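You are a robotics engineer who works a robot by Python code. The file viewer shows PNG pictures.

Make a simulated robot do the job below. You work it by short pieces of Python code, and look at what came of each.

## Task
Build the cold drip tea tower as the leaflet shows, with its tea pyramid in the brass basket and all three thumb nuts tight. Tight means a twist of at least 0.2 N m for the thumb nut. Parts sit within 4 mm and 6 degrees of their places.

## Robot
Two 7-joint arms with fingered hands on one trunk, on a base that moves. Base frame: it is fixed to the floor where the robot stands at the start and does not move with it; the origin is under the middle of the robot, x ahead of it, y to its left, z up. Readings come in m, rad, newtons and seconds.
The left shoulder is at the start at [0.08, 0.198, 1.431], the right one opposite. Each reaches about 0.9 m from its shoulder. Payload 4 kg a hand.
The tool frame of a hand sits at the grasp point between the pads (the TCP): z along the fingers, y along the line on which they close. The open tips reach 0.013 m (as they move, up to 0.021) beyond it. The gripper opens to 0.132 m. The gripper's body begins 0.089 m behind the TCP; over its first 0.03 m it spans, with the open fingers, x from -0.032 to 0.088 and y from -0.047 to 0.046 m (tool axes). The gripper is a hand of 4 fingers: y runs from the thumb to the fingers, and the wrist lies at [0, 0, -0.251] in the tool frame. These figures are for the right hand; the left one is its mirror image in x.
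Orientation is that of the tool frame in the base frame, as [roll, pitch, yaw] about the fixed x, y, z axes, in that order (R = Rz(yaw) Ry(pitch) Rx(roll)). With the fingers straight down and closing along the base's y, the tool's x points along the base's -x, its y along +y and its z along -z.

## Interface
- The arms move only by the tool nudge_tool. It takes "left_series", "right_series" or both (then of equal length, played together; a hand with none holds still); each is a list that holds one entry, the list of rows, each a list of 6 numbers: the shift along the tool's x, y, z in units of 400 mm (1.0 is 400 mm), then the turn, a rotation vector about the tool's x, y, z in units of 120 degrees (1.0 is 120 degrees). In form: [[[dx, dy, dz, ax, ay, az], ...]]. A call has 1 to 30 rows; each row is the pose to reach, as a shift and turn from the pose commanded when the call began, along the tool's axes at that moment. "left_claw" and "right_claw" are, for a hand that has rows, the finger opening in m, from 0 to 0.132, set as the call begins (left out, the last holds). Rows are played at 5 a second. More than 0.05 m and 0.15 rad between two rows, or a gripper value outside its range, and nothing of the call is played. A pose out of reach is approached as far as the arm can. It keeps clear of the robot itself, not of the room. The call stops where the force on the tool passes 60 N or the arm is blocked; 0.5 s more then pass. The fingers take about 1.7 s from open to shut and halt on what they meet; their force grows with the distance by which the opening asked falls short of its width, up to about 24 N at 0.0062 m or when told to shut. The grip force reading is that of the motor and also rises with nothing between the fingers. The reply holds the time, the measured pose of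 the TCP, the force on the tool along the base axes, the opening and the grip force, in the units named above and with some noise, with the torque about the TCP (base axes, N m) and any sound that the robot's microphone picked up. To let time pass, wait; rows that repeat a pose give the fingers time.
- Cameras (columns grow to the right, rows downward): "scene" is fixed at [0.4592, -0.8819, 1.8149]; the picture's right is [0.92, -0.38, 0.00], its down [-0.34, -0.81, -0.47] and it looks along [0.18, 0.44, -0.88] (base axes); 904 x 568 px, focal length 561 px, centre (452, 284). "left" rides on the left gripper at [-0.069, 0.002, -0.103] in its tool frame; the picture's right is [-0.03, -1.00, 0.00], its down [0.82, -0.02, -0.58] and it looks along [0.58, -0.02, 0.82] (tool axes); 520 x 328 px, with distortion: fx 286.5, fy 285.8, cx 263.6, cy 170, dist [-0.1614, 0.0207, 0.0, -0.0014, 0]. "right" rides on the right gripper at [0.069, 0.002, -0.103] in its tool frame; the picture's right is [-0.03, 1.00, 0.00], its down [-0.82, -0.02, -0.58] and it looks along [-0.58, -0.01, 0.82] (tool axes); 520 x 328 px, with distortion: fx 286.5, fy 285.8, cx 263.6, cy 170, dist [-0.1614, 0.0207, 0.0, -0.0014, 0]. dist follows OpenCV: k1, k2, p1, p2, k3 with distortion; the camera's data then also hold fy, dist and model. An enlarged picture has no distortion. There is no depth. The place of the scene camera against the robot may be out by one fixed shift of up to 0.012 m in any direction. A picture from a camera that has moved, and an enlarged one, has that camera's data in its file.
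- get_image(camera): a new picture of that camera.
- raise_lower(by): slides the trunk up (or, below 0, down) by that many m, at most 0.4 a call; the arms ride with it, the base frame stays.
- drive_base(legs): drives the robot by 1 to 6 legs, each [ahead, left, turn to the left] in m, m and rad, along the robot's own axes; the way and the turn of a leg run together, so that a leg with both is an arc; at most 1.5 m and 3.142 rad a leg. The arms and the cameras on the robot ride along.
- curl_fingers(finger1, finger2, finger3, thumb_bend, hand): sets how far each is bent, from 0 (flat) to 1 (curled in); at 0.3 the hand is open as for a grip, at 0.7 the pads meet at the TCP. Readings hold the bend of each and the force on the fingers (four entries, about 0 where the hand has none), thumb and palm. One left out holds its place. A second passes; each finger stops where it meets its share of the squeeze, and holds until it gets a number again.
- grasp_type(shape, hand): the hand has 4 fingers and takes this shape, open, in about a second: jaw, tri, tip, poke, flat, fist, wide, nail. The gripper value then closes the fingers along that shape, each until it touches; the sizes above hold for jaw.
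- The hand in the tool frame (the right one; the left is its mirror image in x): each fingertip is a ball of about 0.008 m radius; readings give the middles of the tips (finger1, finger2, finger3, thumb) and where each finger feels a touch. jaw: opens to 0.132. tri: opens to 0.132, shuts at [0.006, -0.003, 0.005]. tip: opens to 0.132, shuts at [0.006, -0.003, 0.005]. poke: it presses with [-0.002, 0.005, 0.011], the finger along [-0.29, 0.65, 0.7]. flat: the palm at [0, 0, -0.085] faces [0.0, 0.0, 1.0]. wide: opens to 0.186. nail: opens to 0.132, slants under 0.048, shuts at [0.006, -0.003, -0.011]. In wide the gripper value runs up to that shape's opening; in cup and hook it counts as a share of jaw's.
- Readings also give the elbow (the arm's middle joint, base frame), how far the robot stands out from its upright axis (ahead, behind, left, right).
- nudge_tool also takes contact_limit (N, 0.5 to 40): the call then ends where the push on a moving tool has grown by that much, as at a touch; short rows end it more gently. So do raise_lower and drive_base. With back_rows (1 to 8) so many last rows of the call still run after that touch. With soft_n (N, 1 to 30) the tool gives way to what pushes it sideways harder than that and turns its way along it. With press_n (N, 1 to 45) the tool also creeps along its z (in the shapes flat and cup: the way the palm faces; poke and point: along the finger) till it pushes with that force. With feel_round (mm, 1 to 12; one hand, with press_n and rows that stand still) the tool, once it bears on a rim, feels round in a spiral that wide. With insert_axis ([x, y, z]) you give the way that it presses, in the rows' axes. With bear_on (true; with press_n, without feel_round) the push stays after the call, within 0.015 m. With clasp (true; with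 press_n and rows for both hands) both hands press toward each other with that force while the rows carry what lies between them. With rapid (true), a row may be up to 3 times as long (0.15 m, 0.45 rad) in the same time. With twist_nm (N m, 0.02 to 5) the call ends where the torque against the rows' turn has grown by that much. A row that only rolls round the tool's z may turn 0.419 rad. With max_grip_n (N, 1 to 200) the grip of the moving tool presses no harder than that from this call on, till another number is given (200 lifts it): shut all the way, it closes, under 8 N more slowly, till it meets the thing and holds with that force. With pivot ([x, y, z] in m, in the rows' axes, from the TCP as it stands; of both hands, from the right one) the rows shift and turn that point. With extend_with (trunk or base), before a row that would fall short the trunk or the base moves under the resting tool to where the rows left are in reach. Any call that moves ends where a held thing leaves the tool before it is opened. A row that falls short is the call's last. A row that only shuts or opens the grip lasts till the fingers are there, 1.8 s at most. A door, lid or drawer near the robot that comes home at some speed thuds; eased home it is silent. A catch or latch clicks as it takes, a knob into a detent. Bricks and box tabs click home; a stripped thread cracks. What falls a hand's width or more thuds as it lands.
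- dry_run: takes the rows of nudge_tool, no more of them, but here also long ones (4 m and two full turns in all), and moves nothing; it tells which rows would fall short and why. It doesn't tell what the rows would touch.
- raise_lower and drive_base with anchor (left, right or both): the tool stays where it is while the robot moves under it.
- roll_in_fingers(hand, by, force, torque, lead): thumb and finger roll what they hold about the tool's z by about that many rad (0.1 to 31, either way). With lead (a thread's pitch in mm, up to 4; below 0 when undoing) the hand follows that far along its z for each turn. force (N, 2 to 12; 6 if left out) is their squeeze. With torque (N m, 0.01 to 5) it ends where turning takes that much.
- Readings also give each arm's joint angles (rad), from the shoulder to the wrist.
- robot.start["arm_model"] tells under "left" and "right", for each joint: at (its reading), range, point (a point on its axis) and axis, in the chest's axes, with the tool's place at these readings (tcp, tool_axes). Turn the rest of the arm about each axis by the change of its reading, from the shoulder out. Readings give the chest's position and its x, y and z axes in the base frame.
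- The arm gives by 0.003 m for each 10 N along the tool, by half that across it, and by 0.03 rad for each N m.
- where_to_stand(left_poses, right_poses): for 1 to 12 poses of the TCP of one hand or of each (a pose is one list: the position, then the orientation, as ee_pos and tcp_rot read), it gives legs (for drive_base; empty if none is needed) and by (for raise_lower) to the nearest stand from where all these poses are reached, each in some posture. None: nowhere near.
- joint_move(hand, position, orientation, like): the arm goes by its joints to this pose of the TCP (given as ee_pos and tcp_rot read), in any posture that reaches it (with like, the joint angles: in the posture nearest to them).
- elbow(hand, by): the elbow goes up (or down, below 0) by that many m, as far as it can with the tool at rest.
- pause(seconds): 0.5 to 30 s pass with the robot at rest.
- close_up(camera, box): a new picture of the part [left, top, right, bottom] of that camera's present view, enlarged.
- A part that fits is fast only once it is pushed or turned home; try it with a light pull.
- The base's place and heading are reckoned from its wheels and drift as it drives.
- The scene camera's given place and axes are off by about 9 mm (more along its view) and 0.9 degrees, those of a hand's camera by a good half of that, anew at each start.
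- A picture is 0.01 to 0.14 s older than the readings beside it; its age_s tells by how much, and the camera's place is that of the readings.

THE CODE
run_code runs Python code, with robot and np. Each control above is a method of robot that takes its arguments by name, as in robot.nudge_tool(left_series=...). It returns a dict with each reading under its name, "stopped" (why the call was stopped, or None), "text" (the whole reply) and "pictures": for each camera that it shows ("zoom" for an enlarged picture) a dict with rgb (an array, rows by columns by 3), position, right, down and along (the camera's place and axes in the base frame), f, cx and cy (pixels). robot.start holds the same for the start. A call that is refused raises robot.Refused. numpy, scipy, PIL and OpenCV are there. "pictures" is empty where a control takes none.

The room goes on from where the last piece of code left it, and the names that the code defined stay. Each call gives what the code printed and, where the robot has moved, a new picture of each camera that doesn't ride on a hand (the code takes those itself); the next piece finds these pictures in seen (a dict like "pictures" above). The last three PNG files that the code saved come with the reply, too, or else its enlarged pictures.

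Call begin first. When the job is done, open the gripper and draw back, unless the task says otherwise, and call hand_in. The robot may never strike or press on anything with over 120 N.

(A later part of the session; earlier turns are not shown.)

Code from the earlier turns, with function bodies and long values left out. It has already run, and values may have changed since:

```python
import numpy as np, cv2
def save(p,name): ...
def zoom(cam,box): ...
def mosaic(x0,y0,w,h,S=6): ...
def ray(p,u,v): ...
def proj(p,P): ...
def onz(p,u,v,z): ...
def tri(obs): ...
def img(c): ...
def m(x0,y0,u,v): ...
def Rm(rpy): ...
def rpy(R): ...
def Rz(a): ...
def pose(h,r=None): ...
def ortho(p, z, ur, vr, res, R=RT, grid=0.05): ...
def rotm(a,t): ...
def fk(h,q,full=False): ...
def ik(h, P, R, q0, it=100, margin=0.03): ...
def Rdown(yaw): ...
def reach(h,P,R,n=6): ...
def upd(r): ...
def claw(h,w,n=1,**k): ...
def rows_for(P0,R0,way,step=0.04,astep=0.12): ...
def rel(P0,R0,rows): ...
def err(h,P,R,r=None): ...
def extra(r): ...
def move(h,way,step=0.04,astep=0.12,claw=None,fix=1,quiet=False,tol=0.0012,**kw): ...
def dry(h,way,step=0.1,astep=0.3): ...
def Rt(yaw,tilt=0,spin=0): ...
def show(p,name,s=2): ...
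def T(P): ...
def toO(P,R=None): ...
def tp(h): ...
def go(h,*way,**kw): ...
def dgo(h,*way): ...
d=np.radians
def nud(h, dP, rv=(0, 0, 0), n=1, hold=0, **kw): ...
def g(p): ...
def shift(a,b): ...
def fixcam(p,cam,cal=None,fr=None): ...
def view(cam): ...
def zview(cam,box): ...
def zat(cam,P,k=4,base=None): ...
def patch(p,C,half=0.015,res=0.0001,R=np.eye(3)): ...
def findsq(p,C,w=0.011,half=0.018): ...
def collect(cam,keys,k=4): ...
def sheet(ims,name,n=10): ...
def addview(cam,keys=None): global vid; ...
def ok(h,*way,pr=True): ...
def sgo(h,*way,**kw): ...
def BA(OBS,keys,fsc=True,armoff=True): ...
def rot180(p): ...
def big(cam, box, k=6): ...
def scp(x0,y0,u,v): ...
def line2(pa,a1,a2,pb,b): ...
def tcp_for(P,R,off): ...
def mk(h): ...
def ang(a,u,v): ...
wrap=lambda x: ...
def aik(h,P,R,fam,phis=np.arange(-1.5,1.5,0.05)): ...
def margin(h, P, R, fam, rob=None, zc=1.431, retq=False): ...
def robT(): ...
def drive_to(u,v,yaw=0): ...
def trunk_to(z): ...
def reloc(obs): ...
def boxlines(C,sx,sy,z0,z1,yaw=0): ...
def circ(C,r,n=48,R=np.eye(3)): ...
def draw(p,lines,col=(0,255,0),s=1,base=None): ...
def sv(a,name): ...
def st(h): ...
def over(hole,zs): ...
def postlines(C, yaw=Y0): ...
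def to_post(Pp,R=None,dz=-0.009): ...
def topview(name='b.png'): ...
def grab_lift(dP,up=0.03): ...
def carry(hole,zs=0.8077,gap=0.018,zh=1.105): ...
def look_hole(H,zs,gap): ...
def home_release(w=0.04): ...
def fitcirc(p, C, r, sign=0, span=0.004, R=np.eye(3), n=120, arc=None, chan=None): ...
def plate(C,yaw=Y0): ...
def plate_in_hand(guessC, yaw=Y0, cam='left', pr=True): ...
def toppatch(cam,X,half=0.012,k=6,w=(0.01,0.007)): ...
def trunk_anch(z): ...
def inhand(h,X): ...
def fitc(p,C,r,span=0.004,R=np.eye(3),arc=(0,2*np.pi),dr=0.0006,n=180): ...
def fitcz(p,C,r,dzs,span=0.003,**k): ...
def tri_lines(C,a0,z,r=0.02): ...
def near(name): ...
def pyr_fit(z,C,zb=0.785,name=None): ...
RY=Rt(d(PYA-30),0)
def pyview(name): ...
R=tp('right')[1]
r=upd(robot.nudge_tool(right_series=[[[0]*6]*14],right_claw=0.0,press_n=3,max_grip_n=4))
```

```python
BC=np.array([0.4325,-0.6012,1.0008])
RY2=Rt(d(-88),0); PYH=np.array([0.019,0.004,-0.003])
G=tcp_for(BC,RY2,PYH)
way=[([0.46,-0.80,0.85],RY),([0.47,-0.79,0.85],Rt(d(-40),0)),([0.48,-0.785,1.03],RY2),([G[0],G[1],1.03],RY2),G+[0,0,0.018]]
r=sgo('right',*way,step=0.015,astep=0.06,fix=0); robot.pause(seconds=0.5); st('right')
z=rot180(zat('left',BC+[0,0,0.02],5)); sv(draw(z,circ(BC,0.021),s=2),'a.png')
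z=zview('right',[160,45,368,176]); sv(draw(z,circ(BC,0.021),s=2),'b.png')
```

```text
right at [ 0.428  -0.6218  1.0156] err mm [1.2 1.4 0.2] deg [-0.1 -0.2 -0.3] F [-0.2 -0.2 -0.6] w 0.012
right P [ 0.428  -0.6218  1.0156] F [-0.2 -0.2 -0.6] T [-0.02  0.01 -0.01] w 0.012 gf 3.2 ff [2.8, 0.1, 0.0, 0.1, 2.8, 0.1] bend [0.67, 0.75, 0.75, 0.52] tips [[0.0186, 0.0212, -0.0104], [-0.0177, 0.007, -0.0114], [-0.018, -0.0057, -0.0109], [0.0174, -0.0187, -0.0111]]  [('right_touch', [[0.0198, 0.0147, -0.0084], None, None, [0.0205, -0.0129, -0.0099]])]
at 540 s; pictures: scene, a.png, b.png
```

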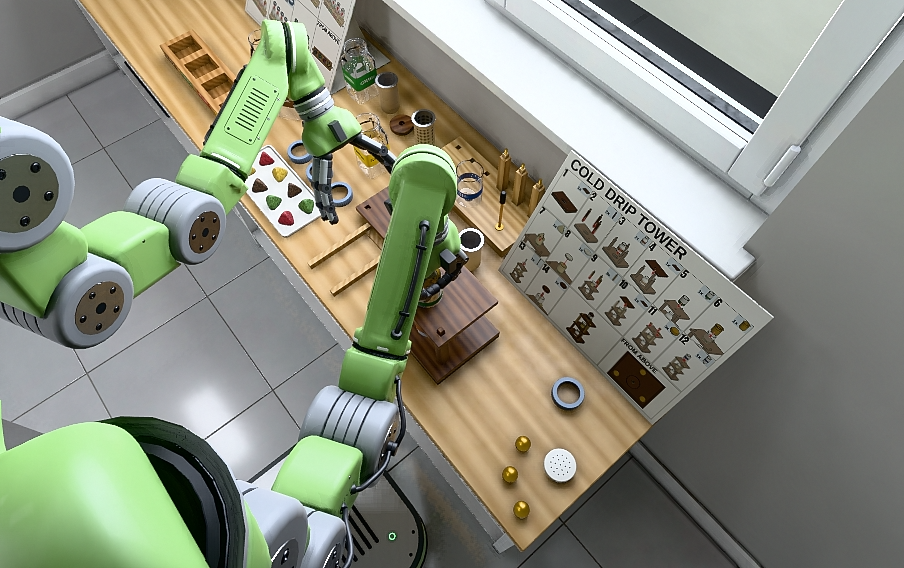

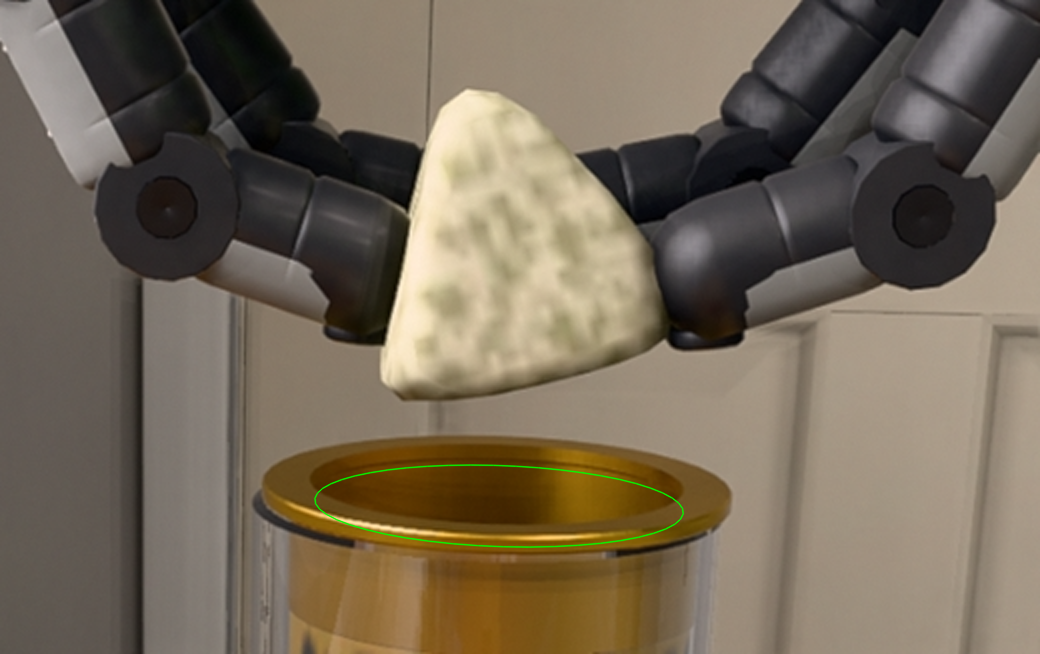

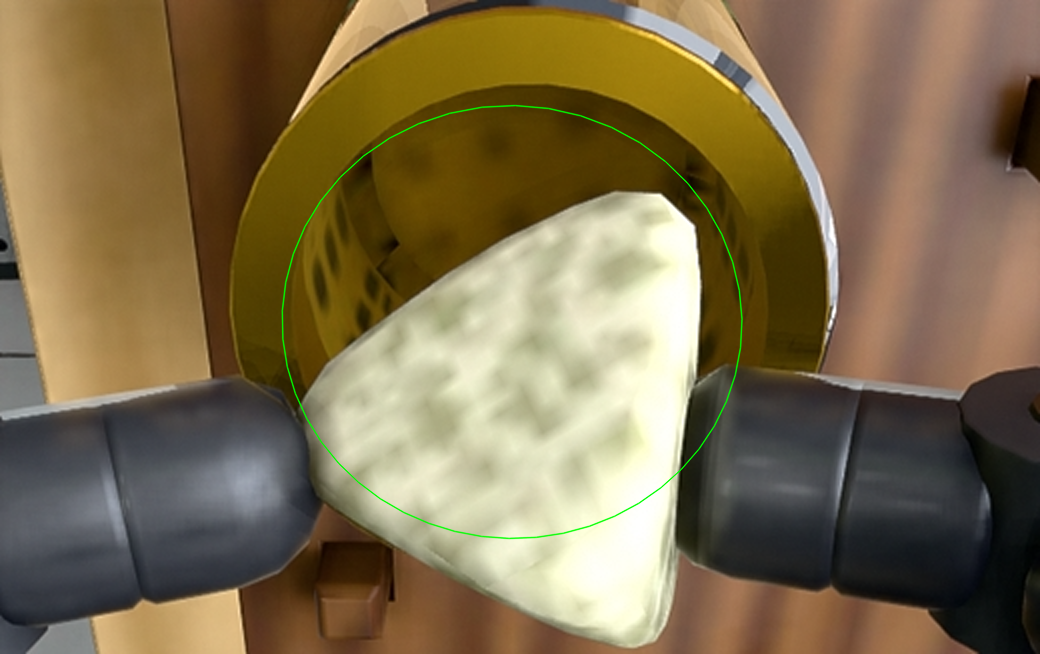

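```python
P,R=tp('right'); pv=P+R@np.array([0.019,0.002,-0.008]); dR=rotm([0,1,0],d(-12))
sgo('right',(pv+dR@(P-pv),dR@R),step=0.005,astep=0.04,fix=0); robot.pause(seconds=0.5); st('right')
ZL=rot180(zat('left',BC+[0,0,0.02],5)); show(ZL,'a.png')
ZR=zview('right',[160,45,368,176]); X,rr,q=fitc(ZR,BC,[0.027,0.021],arc=(0.2,2.9)); print(X,rr,q); sv(draw(ZR,circ(X,0.021),s=2),'b.png')
```

```text
right at [ 0.4307 -0.6223  1.016 ] err mm [-1.1  0.5 -0.5] deg [-0.1  0.  -0. ] F [-1.1 -0.7 -0.1] w 0.012
right P [ 0.4307 -0.6223  1.016 ] F [-1.1 -0.7 -0.1] T [-0.01  0.01  0.01] w 0.012 gf 2.4 ff [2.8, 0.1, 0.0, 0.0, 2.8, 0.1] bend [0.67, 0.75, 0.75, 0.52] tips [[0.0186, 0.0212, -0.0104], [-0.0177, 0.007, -0.0114], [-0.018, -0.0057, -0.0109], [0.0174, -0.0187, -0.0111]]  [('right_touch', [[0.0187, 0.0144, -0.0097], None, None, [0.0201, -0.0137, -0.0096]])]
[ 0.4329 -0.6013  1.0008] 0.0274 0.74
at 542 s; pictures: scene, a.png, b.png
```

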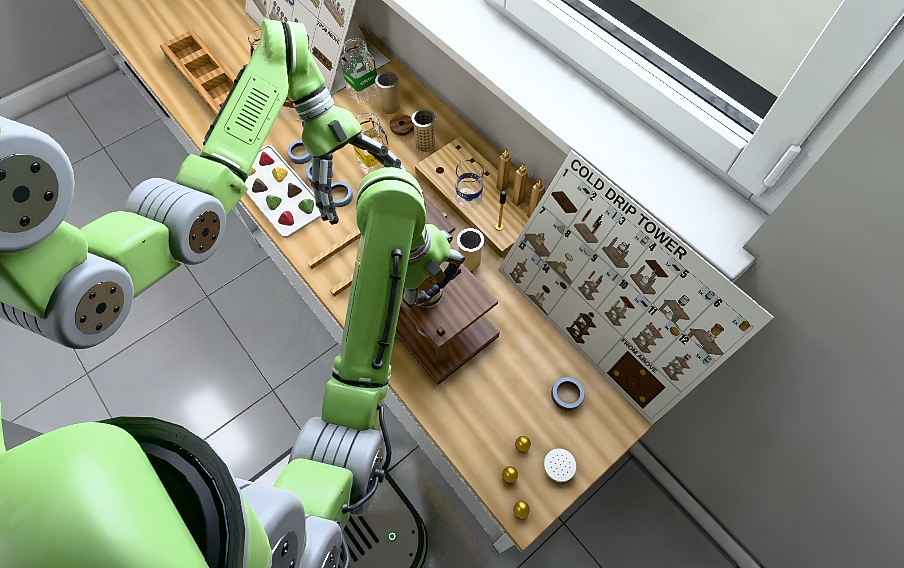

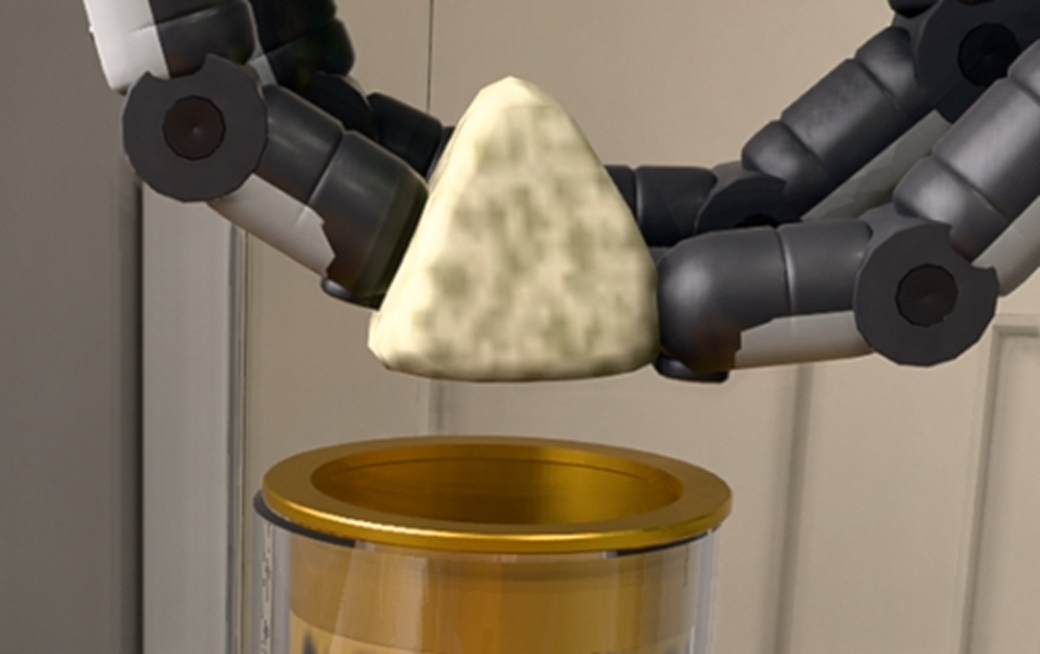

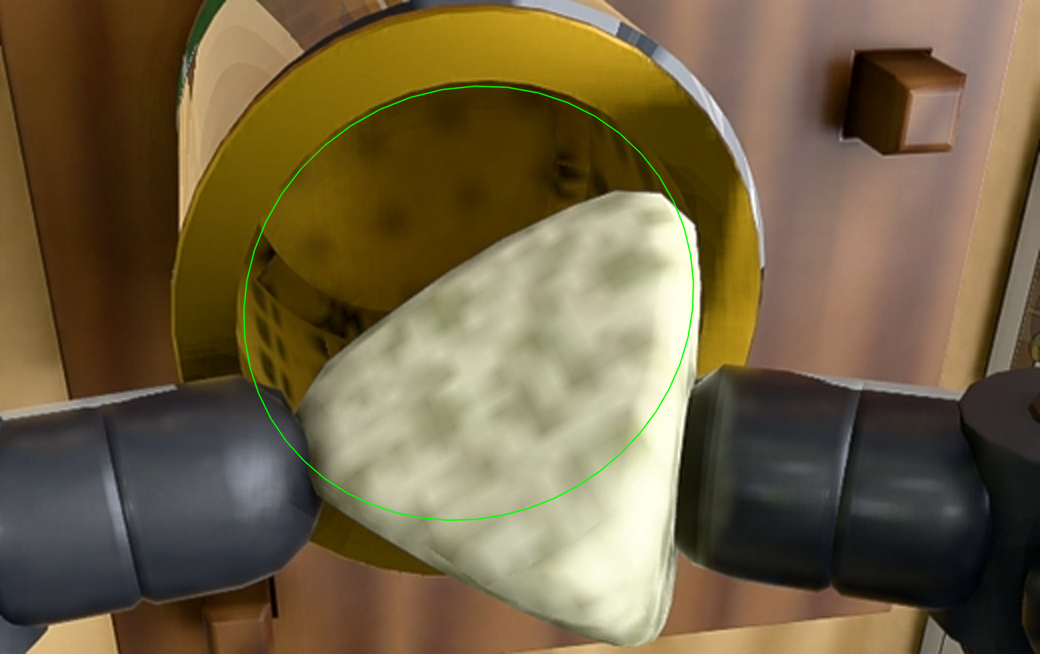

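```python
c1=onz(ZR,678/2,203/2,1.0175); c2=onz(ZR,300/2,425/2,1.0175); print((c1-X)*1000,(c2-X)*1000,np.linalg.norm((c1-X)[:2]),np.linalg.norm((c2-X)[:2]))
ctr=(c1+c2)/2; e_=c1-c2; n_=np.array([e_[1],-e_[0],0])/np.linalg.norm(e_[:2]); ctr=ctr+n_*0.0099; print('centre off',(ctr-X)*1000)
dP=(X-ctr)*[1,1,0]; dP[0]=(dP[0]-0.0015)/2; print(dP)
if np.linalg.norm(dP)<0.005:
    nud('right',dP+[0,0,-0.006],n=2); 
    r=nud('right',[0,0,-0.009],n=9,contact_limit=1.5); st('right')
ZL=rot180(zat('left',BC+[0,0,0.01],5)); show(ZL,'a.png')
ZR=zview('right',[160,45,368,176]); show(ZR,'b.png')
```

```text
[13.0672 15.8698 16.7   ] [-17.2614  -0.6116  16.7   ] 0.020557250260852786 0.01727225244027237
centre off [ 2.6299 -1.0695 16.7   ]
[-0.0021  0.0011 -0.    ]
  ! stopped in row 9 (right hand): the force on the tool changed by as much as was asked; the commanded pose now lies on the row's line, as far along as the tool got stopped in row 9 (right hand): the force on the tool changed by as much as was asked; the commanded pose now lies on the row's line, as far along as the tool got
right P [ 0.4282 -0.6206  1.0042] F [ 0.7 -0.   0.2] T [-0.    0.03  0.  ] w 0.012 gf 3.1 ff [2.9, 0.1, 0.0, 0.0, 3.4, 0.1] bend [0.67, 0.75, 0.75, 0.52] tips [[0.0186, 0.0212, -0.0104], [-0.0177, 0.007, -0.0114], [-0.018, -0.0057, -0.0109], [0.0174, -0.0187, -0.0111]] stopped in row 9 (right hand): the force on the tool changed by as much as was asked; the commanded pose now lies on the row's line, as far along as the tool got [('right_touch', [[0.0192, 0.0154, -0.0091], None, None, [0.0201, -0.0143, -0.0085]])]
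at 545 s; pictures: scene, a.png, b.png
```

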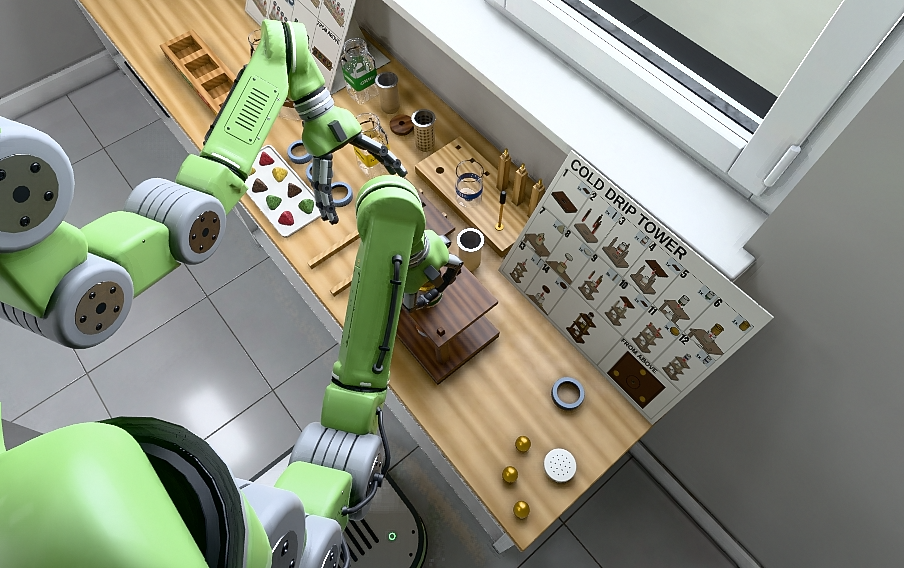

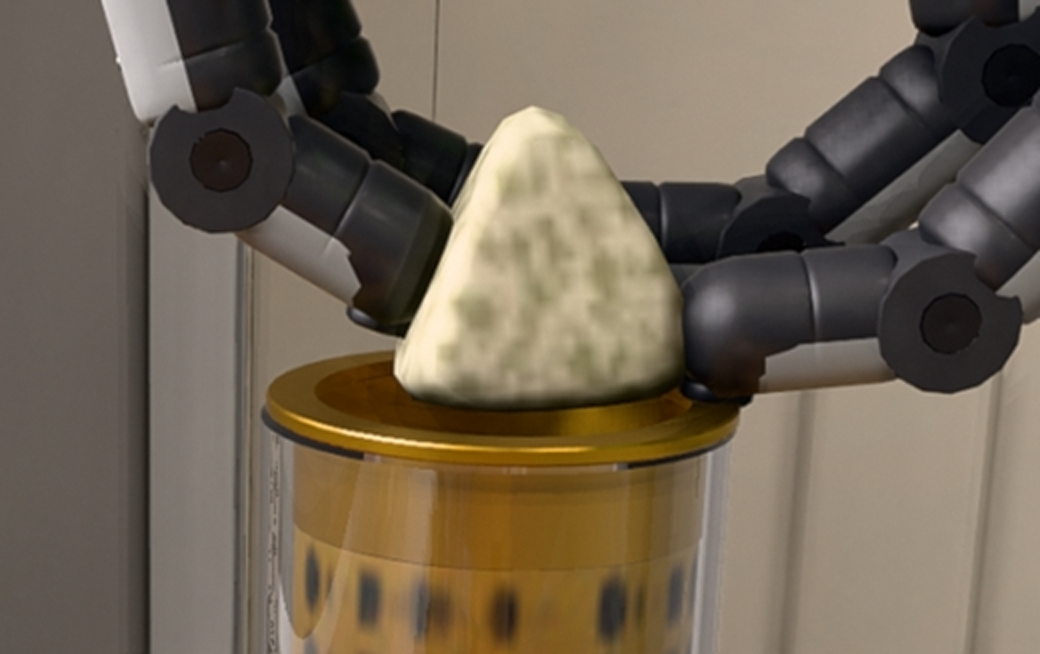

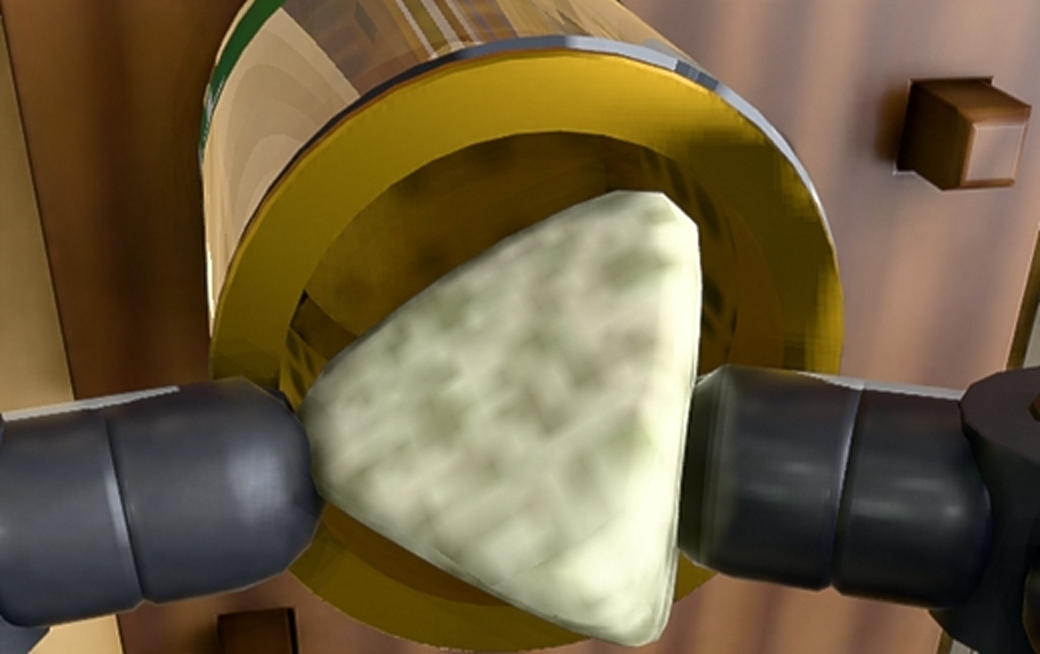

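```python
nud('right',[0.0005,0.0008,0.0006])
ZR=zview('right',[160,45,368,176]); show(ZR,'a.png')
claw('right',0.047,n=3,max_grip_n=200); st('right')
nud('right',[0,0,0.03],n=3)
sgo('right',([0.433,-0.66,1.05],Rt(d(-88),0))); robot.pause(seconds=0.5)
z=zat('right',BC-[0,0,0.02],3); show(z,'b.png'); print(z['position'])
ZL=rot180(zat('left',BC+[0,0,-0.02],3)); show(ZL,'c.png')
```

```text
right P [ 0.4281 -0.62    1.0042] F [-0.5 -0.7 -0.6] T [0.02 0.02 0.  ] w 0.0485 gf 0.1 ff [0.0, 0.0, 0.0, 0.0, 0.1, 0.1] bend [0.59, 0.6, 0.6, 0.4] tips [[0.0182, 0.0318, -0.0098], [-0.0179, 0.0317, -0.0115], [-0.0181, -0.0309, -0.0112], [0.0184, -0.0307, -0.0112]]  []
right at [ 0.4326 -0.6593  1.0497] err mm [ 0.4 -0.7  0.3] deg [-0.1  0.   0. ] F [-0.7  0.5  0.7] w 0.0479
[ 0.4344 -0.5898  1.15  ]
at 550 s; pictures: scene, a.png, b.png, c.png
```

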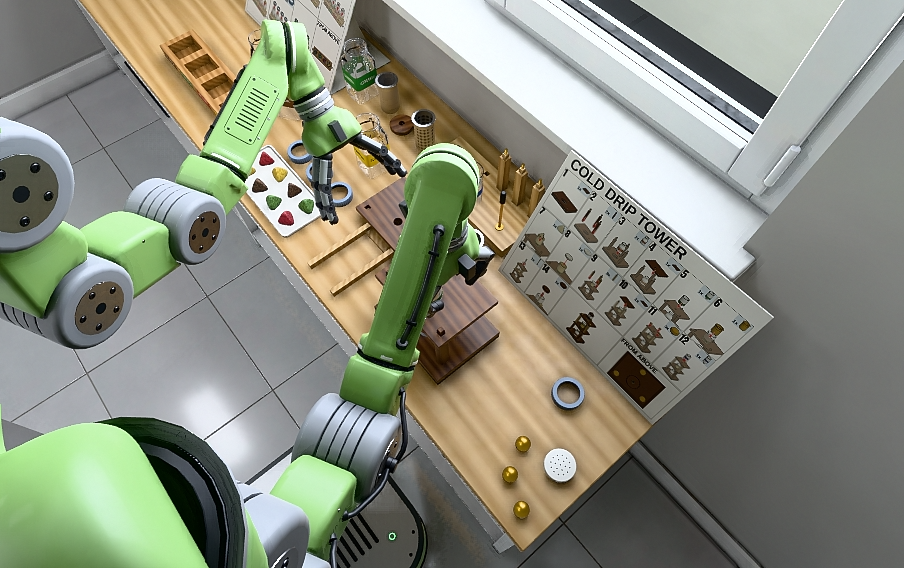

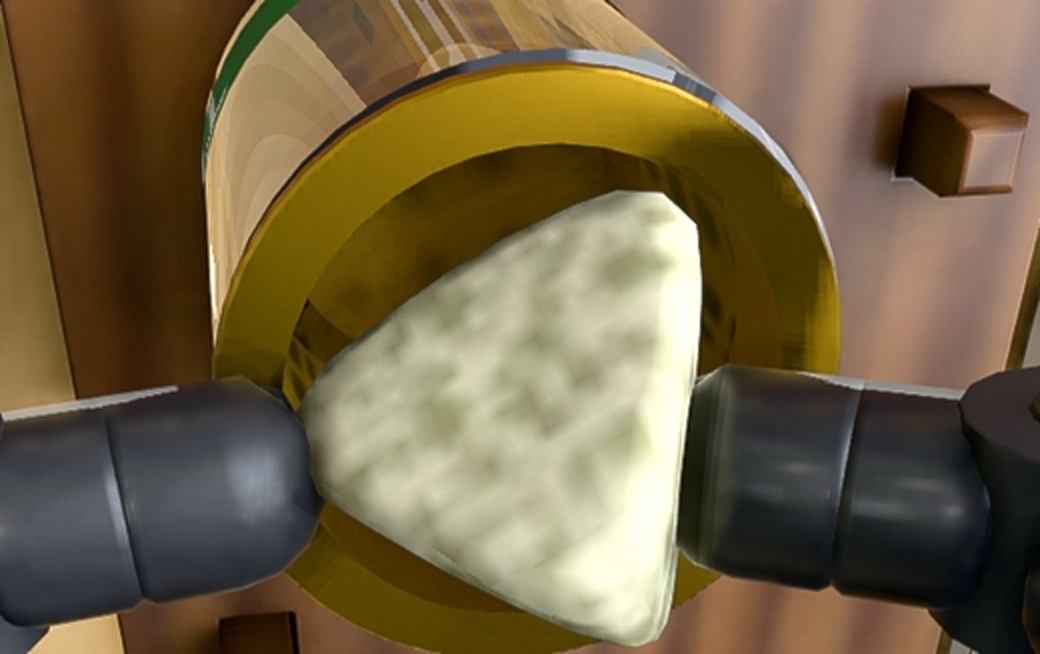

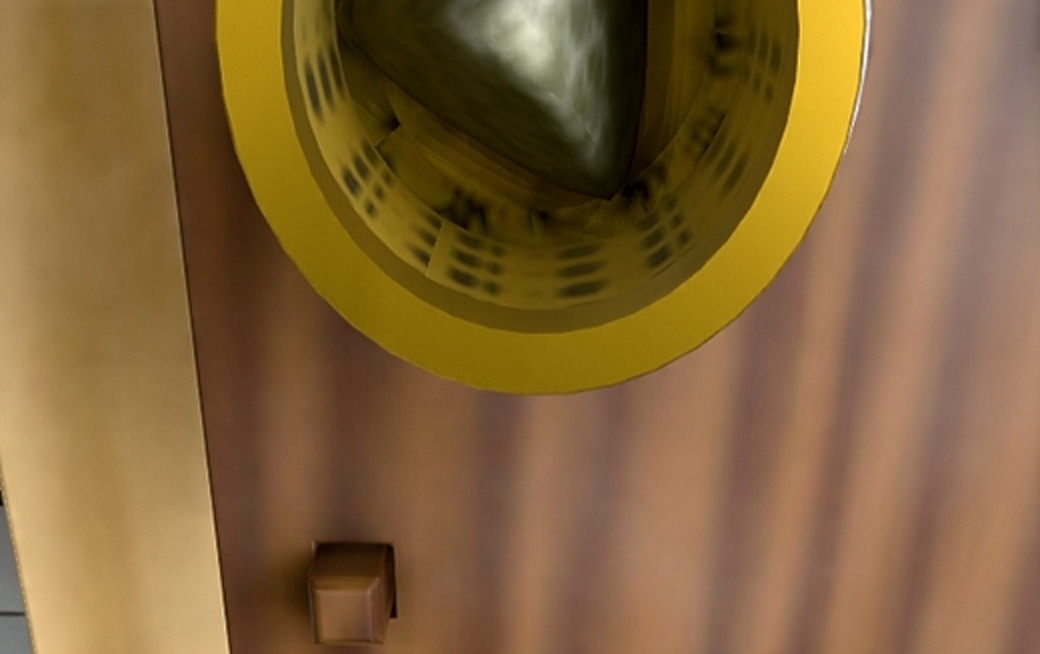

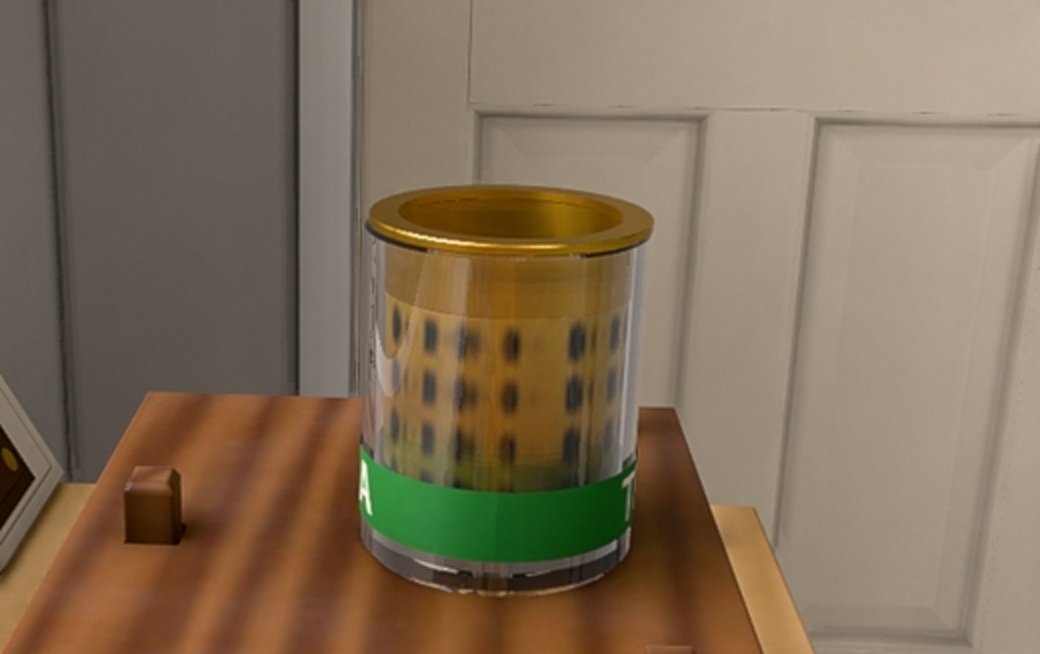

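```python
sgo('right',([0.433,-0.635,1.06],Rt(d(-88),d(-12)))); robot.pause(seconds=0.5)
z=zat('right',BC-[0,0,0.02],3); o=cv2.resize(z['rgb'],None,fx=2,fy=2,interpolation=cv2.INTER_CUBIC); sv((255*(o/255.)**0.7).astype(np.uint8),'a.png'); print(z['position'])
upd(robot.grasp_type(shape='jaw',hand='right'))
sgo('right',([0.46,-0.78,1.05],Rt(d(-70),0)),([0.44,-0.82,0.92],Rt(d(-70),d(10))),([0.42,-0.86,0.835],Rt(d(-85),d(35))),fix=0); robot.pause(seconds=0.5)
RS=rot180(big('right',[150,40,400,220],5)); save(RS,'b.png'); show(rot180(view('right')),'c.png')
```

```text
right at [ 0.4339 -0.634   1.0609] err mm [-0.9 -1.  -0.9] deg [-0.6 -0.2  0. ] F [-0.5 -0.9 -0.1] w 0.0479
[ 0.4372 -0.5886  1.1734]
right at [ 0.421  -0.8617  0.8353] err mm [-1.   1.7 -0.3] deg [ 0.4  0.3 -0.2] F [ 0.  -0.9 -0.2] w 0.131
at 557 s; pictures: scene, a.png, b.png, c.png
```

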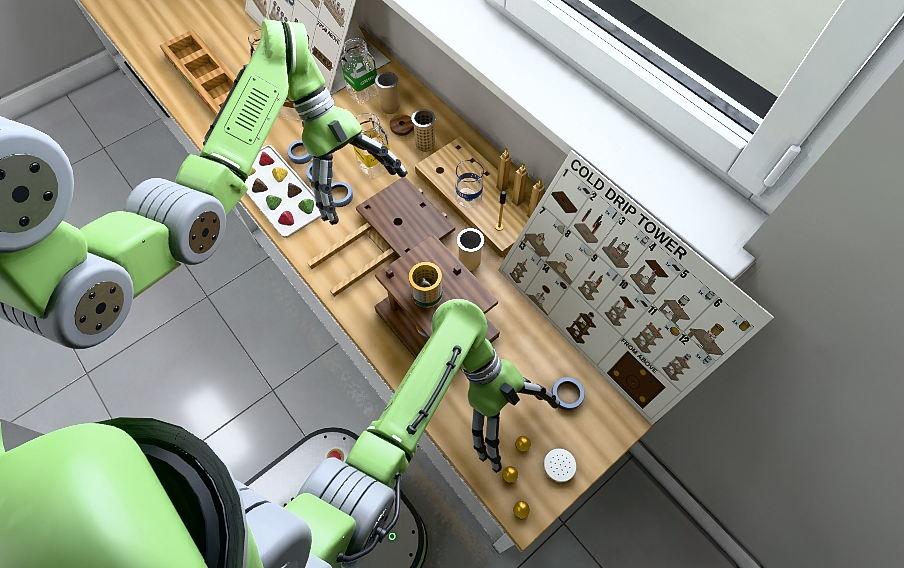

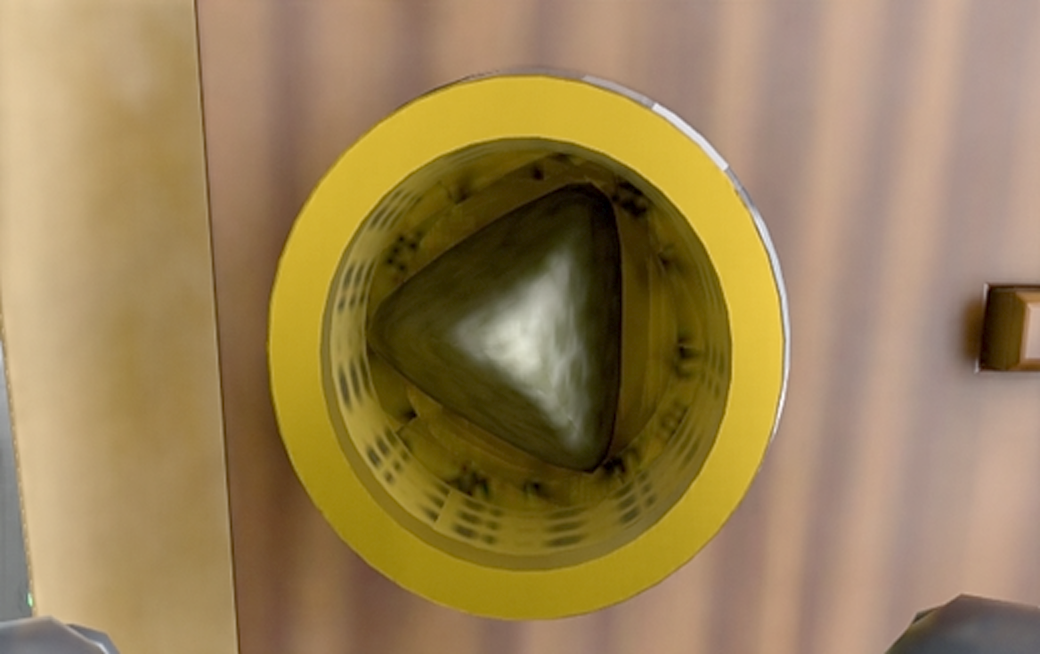

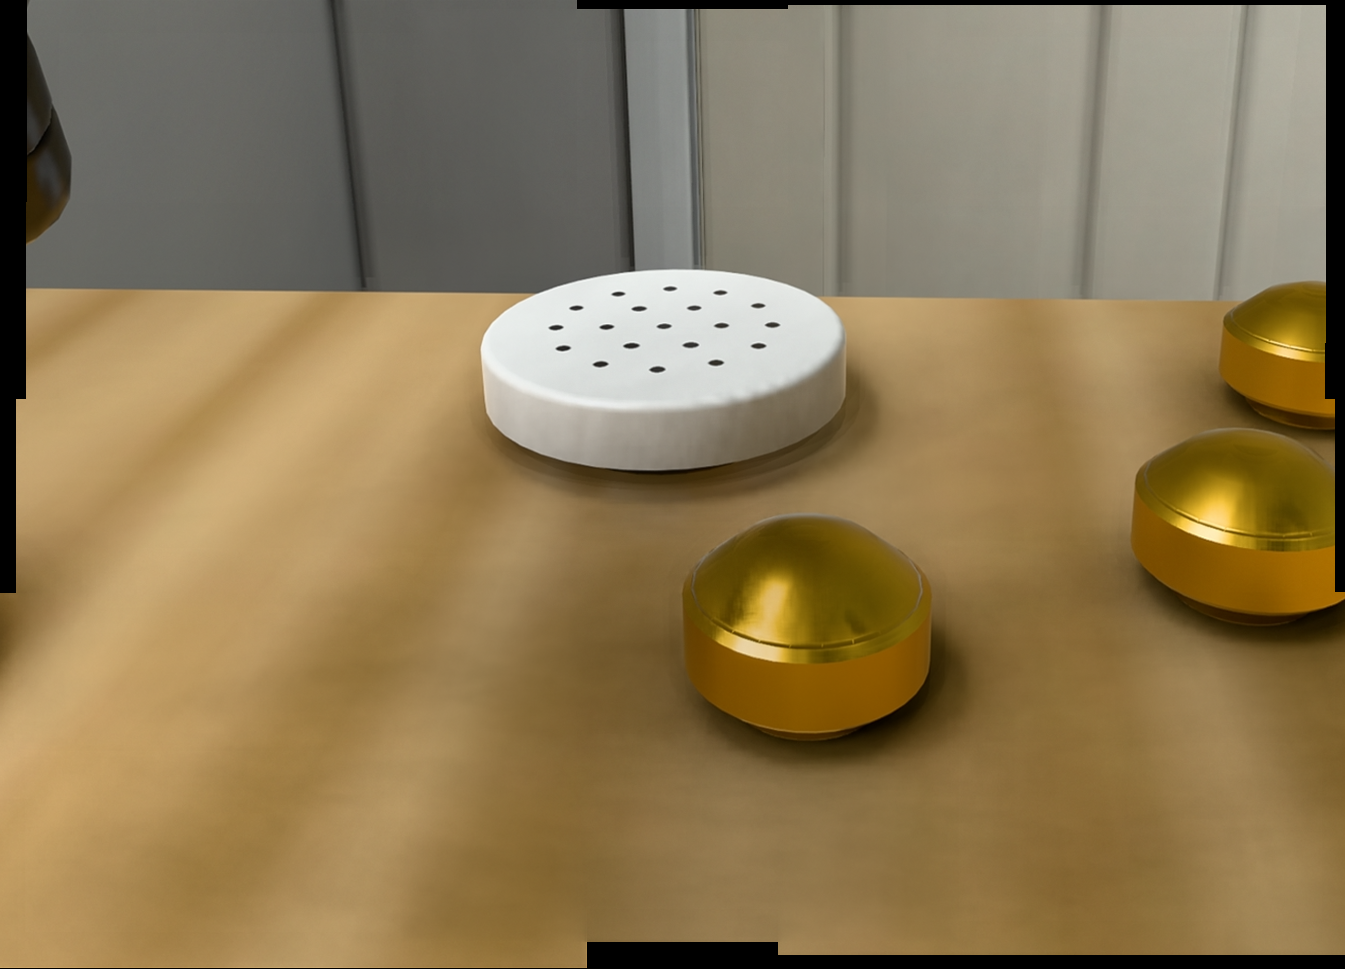

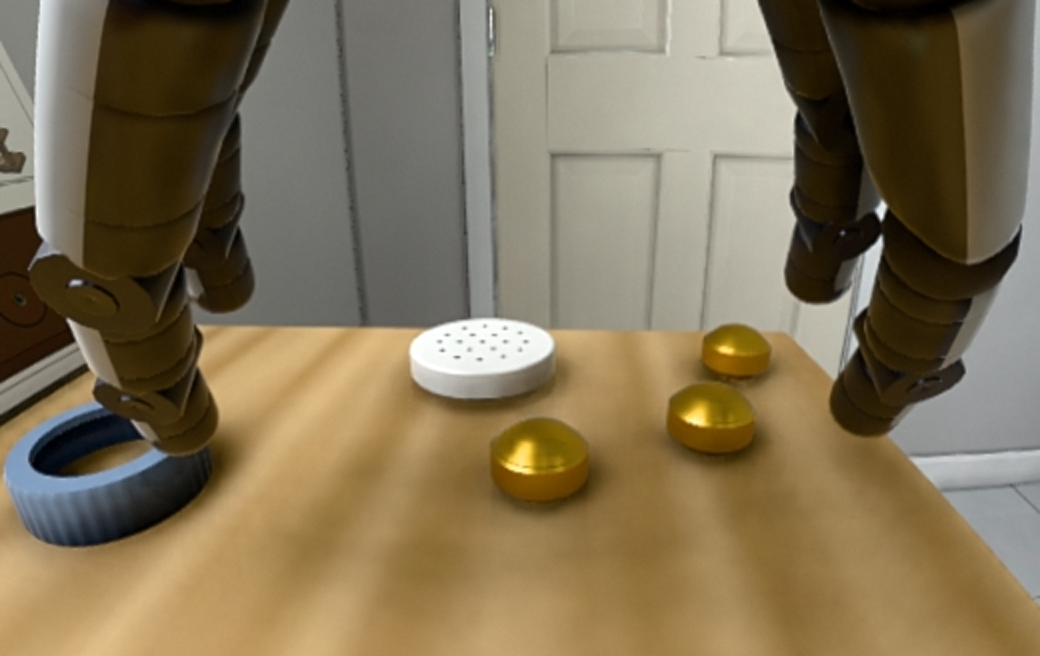

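```python
import inspect
st('left'); st('right'); print(robT())
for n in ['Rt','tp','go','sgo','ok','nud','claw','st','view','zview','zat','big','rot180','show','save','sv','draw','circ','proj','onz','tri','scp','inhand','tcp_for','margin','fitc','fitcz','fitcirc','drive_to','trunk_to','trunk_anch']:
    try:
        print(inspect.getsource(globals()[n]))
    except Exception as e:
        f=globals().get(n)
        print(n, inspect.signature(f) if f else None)
```

```text
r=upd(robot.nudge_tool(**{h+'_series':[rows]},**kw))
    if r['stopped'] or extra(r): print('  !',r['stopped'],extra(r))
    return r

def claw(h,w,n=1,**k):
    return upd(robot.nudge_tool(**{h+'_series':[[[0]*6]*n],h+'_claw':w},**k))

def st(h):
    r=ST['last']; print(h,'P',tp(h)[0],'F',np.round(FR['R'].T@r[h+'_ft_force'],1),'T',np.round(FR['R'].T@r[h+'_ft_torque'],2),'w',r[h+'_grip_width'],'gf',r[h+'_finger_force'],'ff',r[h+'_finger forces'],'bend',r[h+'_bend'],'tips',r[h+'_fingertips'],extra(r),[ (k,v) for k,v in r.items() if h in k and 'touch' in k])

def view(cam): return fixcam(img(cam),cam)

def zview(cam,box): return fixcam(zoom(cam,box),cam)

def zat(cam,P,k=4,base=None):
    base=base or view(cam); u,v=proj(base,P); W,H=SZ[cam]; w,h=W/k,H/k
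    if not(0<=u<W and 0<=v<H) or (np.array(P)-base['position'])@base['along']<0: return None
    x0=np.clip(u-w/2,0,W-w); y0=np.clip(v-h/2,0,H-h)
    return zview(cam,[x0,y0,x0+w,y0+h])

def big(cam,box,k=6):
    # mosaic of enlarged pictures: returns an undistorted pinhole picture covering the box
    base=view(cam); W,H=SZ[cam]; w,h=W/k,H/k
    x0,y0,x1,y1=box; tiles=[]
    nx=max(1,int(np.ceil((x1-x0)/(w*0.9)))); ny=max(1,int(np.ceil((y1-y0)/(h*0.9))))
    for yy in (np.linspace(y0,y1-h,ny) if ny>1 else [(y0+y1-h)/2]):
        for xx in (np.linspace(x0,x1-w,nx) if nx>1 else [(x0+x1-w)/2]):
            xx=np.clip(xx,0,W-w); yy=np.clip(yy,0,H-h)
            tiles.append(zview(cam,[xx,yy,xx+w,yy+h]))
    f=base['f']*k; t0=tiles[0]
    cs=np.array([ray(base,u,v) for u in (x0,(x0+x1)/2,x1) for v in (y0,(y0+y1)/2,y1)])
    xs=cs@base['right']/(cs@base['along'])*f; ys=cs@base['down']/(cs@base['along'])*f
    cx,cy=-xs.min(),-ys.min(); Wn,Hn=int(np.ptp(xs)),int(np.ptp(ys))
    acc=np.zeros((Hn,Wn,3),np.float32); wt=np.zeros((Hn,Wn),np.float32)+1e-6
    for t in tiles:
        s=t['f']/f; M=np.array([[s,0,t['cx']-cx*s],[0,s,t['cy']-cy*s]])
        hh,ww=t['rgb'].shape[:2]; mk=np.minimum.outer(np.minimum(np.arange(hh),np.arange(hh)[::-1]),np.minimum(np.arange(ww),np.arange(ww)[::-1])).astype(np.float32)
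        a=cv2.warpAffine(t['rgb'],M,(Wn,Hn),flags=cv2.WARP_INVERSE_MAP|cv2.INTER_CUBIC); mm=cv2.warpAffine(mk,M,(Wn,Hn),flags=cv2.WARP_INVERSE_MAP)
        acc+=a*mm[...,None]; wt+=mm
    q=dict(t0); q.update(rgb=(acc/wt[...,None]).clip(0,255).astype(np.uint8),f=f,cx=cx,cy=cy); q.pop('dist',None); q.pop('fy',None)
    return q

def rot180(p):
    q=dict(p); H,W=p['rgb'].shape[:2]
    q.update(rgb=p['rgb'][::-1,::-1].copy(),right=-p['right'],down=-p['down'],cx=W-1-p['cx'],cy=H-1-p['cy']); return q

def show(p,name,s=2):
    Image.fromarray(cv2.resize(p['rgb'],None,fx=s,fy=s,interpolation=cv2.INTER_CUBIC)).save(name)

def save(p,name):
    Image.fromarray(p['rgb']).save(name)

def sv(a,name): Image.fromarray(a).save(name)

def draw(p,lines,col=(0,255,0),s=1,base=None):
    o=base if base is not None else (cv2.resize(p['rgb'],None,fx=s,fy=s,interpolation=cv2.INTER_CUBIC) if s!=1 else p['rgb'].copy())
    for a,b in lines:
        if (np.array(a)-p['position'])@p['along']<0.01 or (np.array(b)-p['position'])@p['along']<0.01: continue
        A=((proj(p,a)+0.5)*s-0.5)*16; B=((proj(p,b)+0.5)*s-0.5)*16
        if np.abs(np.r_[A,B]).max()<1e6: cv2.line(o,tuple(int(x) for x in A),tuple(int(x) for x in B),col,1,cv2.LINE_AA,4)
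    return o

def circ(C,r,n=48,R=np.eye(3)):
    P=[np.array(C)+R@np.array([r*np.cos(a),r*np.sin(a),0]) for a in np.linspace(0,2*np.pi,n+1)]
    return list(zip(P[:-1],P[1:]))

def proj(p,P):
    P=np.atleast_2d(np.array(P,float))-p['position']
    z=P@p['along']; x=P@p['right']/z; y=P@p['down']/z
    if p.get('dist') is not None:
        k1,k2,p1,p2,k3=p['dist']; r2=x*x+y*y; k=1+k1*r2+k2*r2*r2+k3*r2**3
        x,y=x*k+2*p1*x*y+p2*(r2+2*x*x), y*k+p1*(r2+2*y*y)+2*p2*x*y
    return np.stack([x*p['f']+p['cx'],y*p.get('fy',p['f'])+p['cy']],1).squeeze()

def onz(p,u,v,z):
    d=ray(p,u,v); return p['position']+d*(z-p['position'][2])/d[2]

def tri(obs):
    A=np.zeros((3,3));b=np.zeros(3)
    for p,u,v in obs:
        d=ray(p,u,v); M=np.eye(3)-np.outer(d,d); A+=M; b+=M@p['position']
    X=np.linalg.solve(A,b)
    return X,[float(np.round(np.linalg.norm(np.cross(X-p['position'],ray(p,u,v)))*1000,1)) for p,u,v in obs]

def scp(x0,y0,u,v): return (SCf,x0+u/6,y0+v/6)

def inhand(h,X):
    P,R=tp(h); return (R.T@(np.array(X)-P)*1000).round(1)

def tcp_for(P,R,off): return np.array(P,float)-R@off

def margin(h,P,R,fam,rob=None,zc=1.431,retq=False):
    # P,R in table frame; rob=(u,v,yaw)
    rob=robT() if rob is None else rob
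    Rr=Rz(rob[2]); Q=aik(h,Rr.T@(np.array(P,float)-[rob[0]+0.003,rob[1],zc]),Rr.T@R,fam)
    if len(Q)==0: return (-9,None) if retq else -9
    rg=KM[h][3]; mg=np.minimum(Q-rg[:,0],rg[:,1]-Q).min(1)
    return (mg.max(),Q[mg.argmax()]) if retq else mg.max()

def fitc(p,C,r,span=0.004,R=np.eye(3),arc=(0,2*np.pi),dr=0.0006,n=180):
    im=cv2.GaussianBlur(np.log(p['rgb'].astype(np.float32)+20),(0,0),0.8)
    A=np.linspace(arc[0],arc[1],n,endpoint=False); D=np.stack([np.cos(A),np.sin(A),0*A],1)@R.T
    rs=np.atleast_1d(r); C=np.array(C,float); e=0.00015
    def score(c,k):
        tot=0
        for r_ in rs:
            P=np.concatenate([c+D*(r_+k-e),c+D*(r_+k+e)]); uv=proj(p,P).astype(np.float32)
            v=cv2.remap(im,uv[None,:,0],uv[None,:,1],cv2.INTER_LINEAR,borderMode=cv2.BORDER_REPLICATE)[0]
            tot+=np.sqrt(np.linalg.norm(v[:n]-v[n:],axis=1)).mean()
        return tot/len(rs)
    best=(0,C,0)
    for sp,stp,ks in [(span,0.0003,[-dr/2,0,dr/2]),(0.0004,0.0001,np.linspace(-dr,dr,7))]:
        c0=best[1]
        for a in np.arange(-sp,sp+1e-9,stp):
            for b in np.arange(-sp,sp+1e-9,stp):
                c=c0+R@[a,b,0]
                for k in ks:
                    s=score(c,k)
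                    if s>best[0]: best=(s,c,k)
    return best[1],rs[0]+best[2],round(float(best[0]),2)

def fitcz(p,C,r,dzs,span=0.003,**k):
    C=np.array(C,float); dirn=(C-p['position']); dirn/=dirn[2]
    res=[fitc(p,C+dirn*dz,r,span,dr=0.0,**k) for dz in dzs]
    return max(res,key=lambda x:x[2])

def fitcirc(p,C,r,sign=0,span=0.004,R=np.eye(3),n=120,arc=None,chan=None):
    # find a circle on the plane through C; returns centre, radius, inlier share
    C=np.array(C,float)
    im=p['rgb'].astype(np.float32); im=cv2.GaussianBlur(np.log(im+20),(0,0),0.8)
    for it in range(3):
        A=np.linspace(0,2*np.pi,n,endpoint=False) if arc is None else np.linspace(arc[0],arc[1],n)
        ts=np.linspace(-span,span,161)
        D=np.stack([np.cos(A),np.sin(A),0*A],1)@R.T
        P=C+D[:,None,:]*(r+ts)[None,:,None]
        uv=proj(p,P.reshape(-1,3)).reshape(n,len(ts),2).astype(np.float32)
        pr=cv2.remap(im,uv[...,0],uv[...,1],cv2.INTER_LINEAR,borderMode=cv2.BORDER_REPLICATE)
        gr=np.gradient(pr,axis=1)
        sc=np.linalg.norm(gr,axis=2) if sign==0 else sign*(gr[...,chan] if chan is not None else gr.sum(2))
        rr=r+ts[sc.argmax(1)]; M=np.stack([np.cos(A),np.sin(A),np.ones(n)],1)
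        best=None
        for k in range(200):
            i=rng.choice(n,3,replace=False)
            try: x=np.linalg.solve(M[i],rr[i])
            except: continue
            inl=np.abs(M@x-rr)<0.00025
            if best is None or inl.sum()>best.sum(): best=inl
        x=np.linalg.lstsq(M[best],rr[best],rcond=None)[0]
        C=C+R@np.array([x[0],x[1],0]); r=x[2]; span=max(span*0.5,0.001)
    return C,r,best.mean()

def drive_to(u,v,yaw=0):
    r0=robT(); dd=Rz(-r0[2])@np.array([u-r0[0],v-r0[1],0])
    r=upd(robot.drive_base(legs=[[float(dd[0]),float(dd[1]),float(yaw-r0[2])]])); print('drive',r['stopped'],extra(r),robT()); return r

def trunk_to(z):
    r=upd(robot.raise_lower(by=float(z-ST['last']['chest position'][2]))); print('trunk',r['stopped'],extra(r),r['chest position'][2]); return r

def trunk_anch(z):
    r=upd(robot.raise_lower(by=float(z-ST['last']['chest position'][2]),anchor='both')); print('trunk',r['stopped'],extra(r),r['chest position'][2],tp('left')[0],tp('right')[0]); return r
at 557 s; pictures: none, as the robot has not moved
```

```python
st('left'); st('right'); print(robT())
show(view('scene'),'s.png',2); show(view('right'),'r.png',2); show(rot180(view('left')),'l.png',2)
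```

```text
left P [ 0.4493 -0.4102  1.0211] F [ 0.2  1.1 -0.5] T [-0.01 -0.02 -0.03] w 0.1314 gf 0.0 ff [0.1, 0.0, 0.0, 0.1, 0.0, 0.0] bend [0.3, 0.3, 0.3, 0.3] tips [[-0.0182, 0.0742, 0.0052], [0.0178, 0.0734, 0.0047], [0.0181, -0.074, 0.0054], [-0.0184, -0.0741, 0.0051]]  []
right P [ 0.421  -0.8617  0.8353] F [ 0.  -0.9 -0.2] T [ 0.   -0.02 -0.01] w 0.131 gf 0.1 ff [0.0, 0.1, 0.0, 0.0, 0.0, 0.1] bend [0.3, 0.3, 0.29, 0.31] tips [[0.0185, 0.0738, 0.0056], [-0.0182, 0.074, 0.0045], [-0.0186, -0.0749, 0.006], [0.0181, -0.0741, 0.0046]]  []
[-0.0136 -0.6641 -0.003 ]
at 557 s; pictures: s.png, r.png, l.png
```

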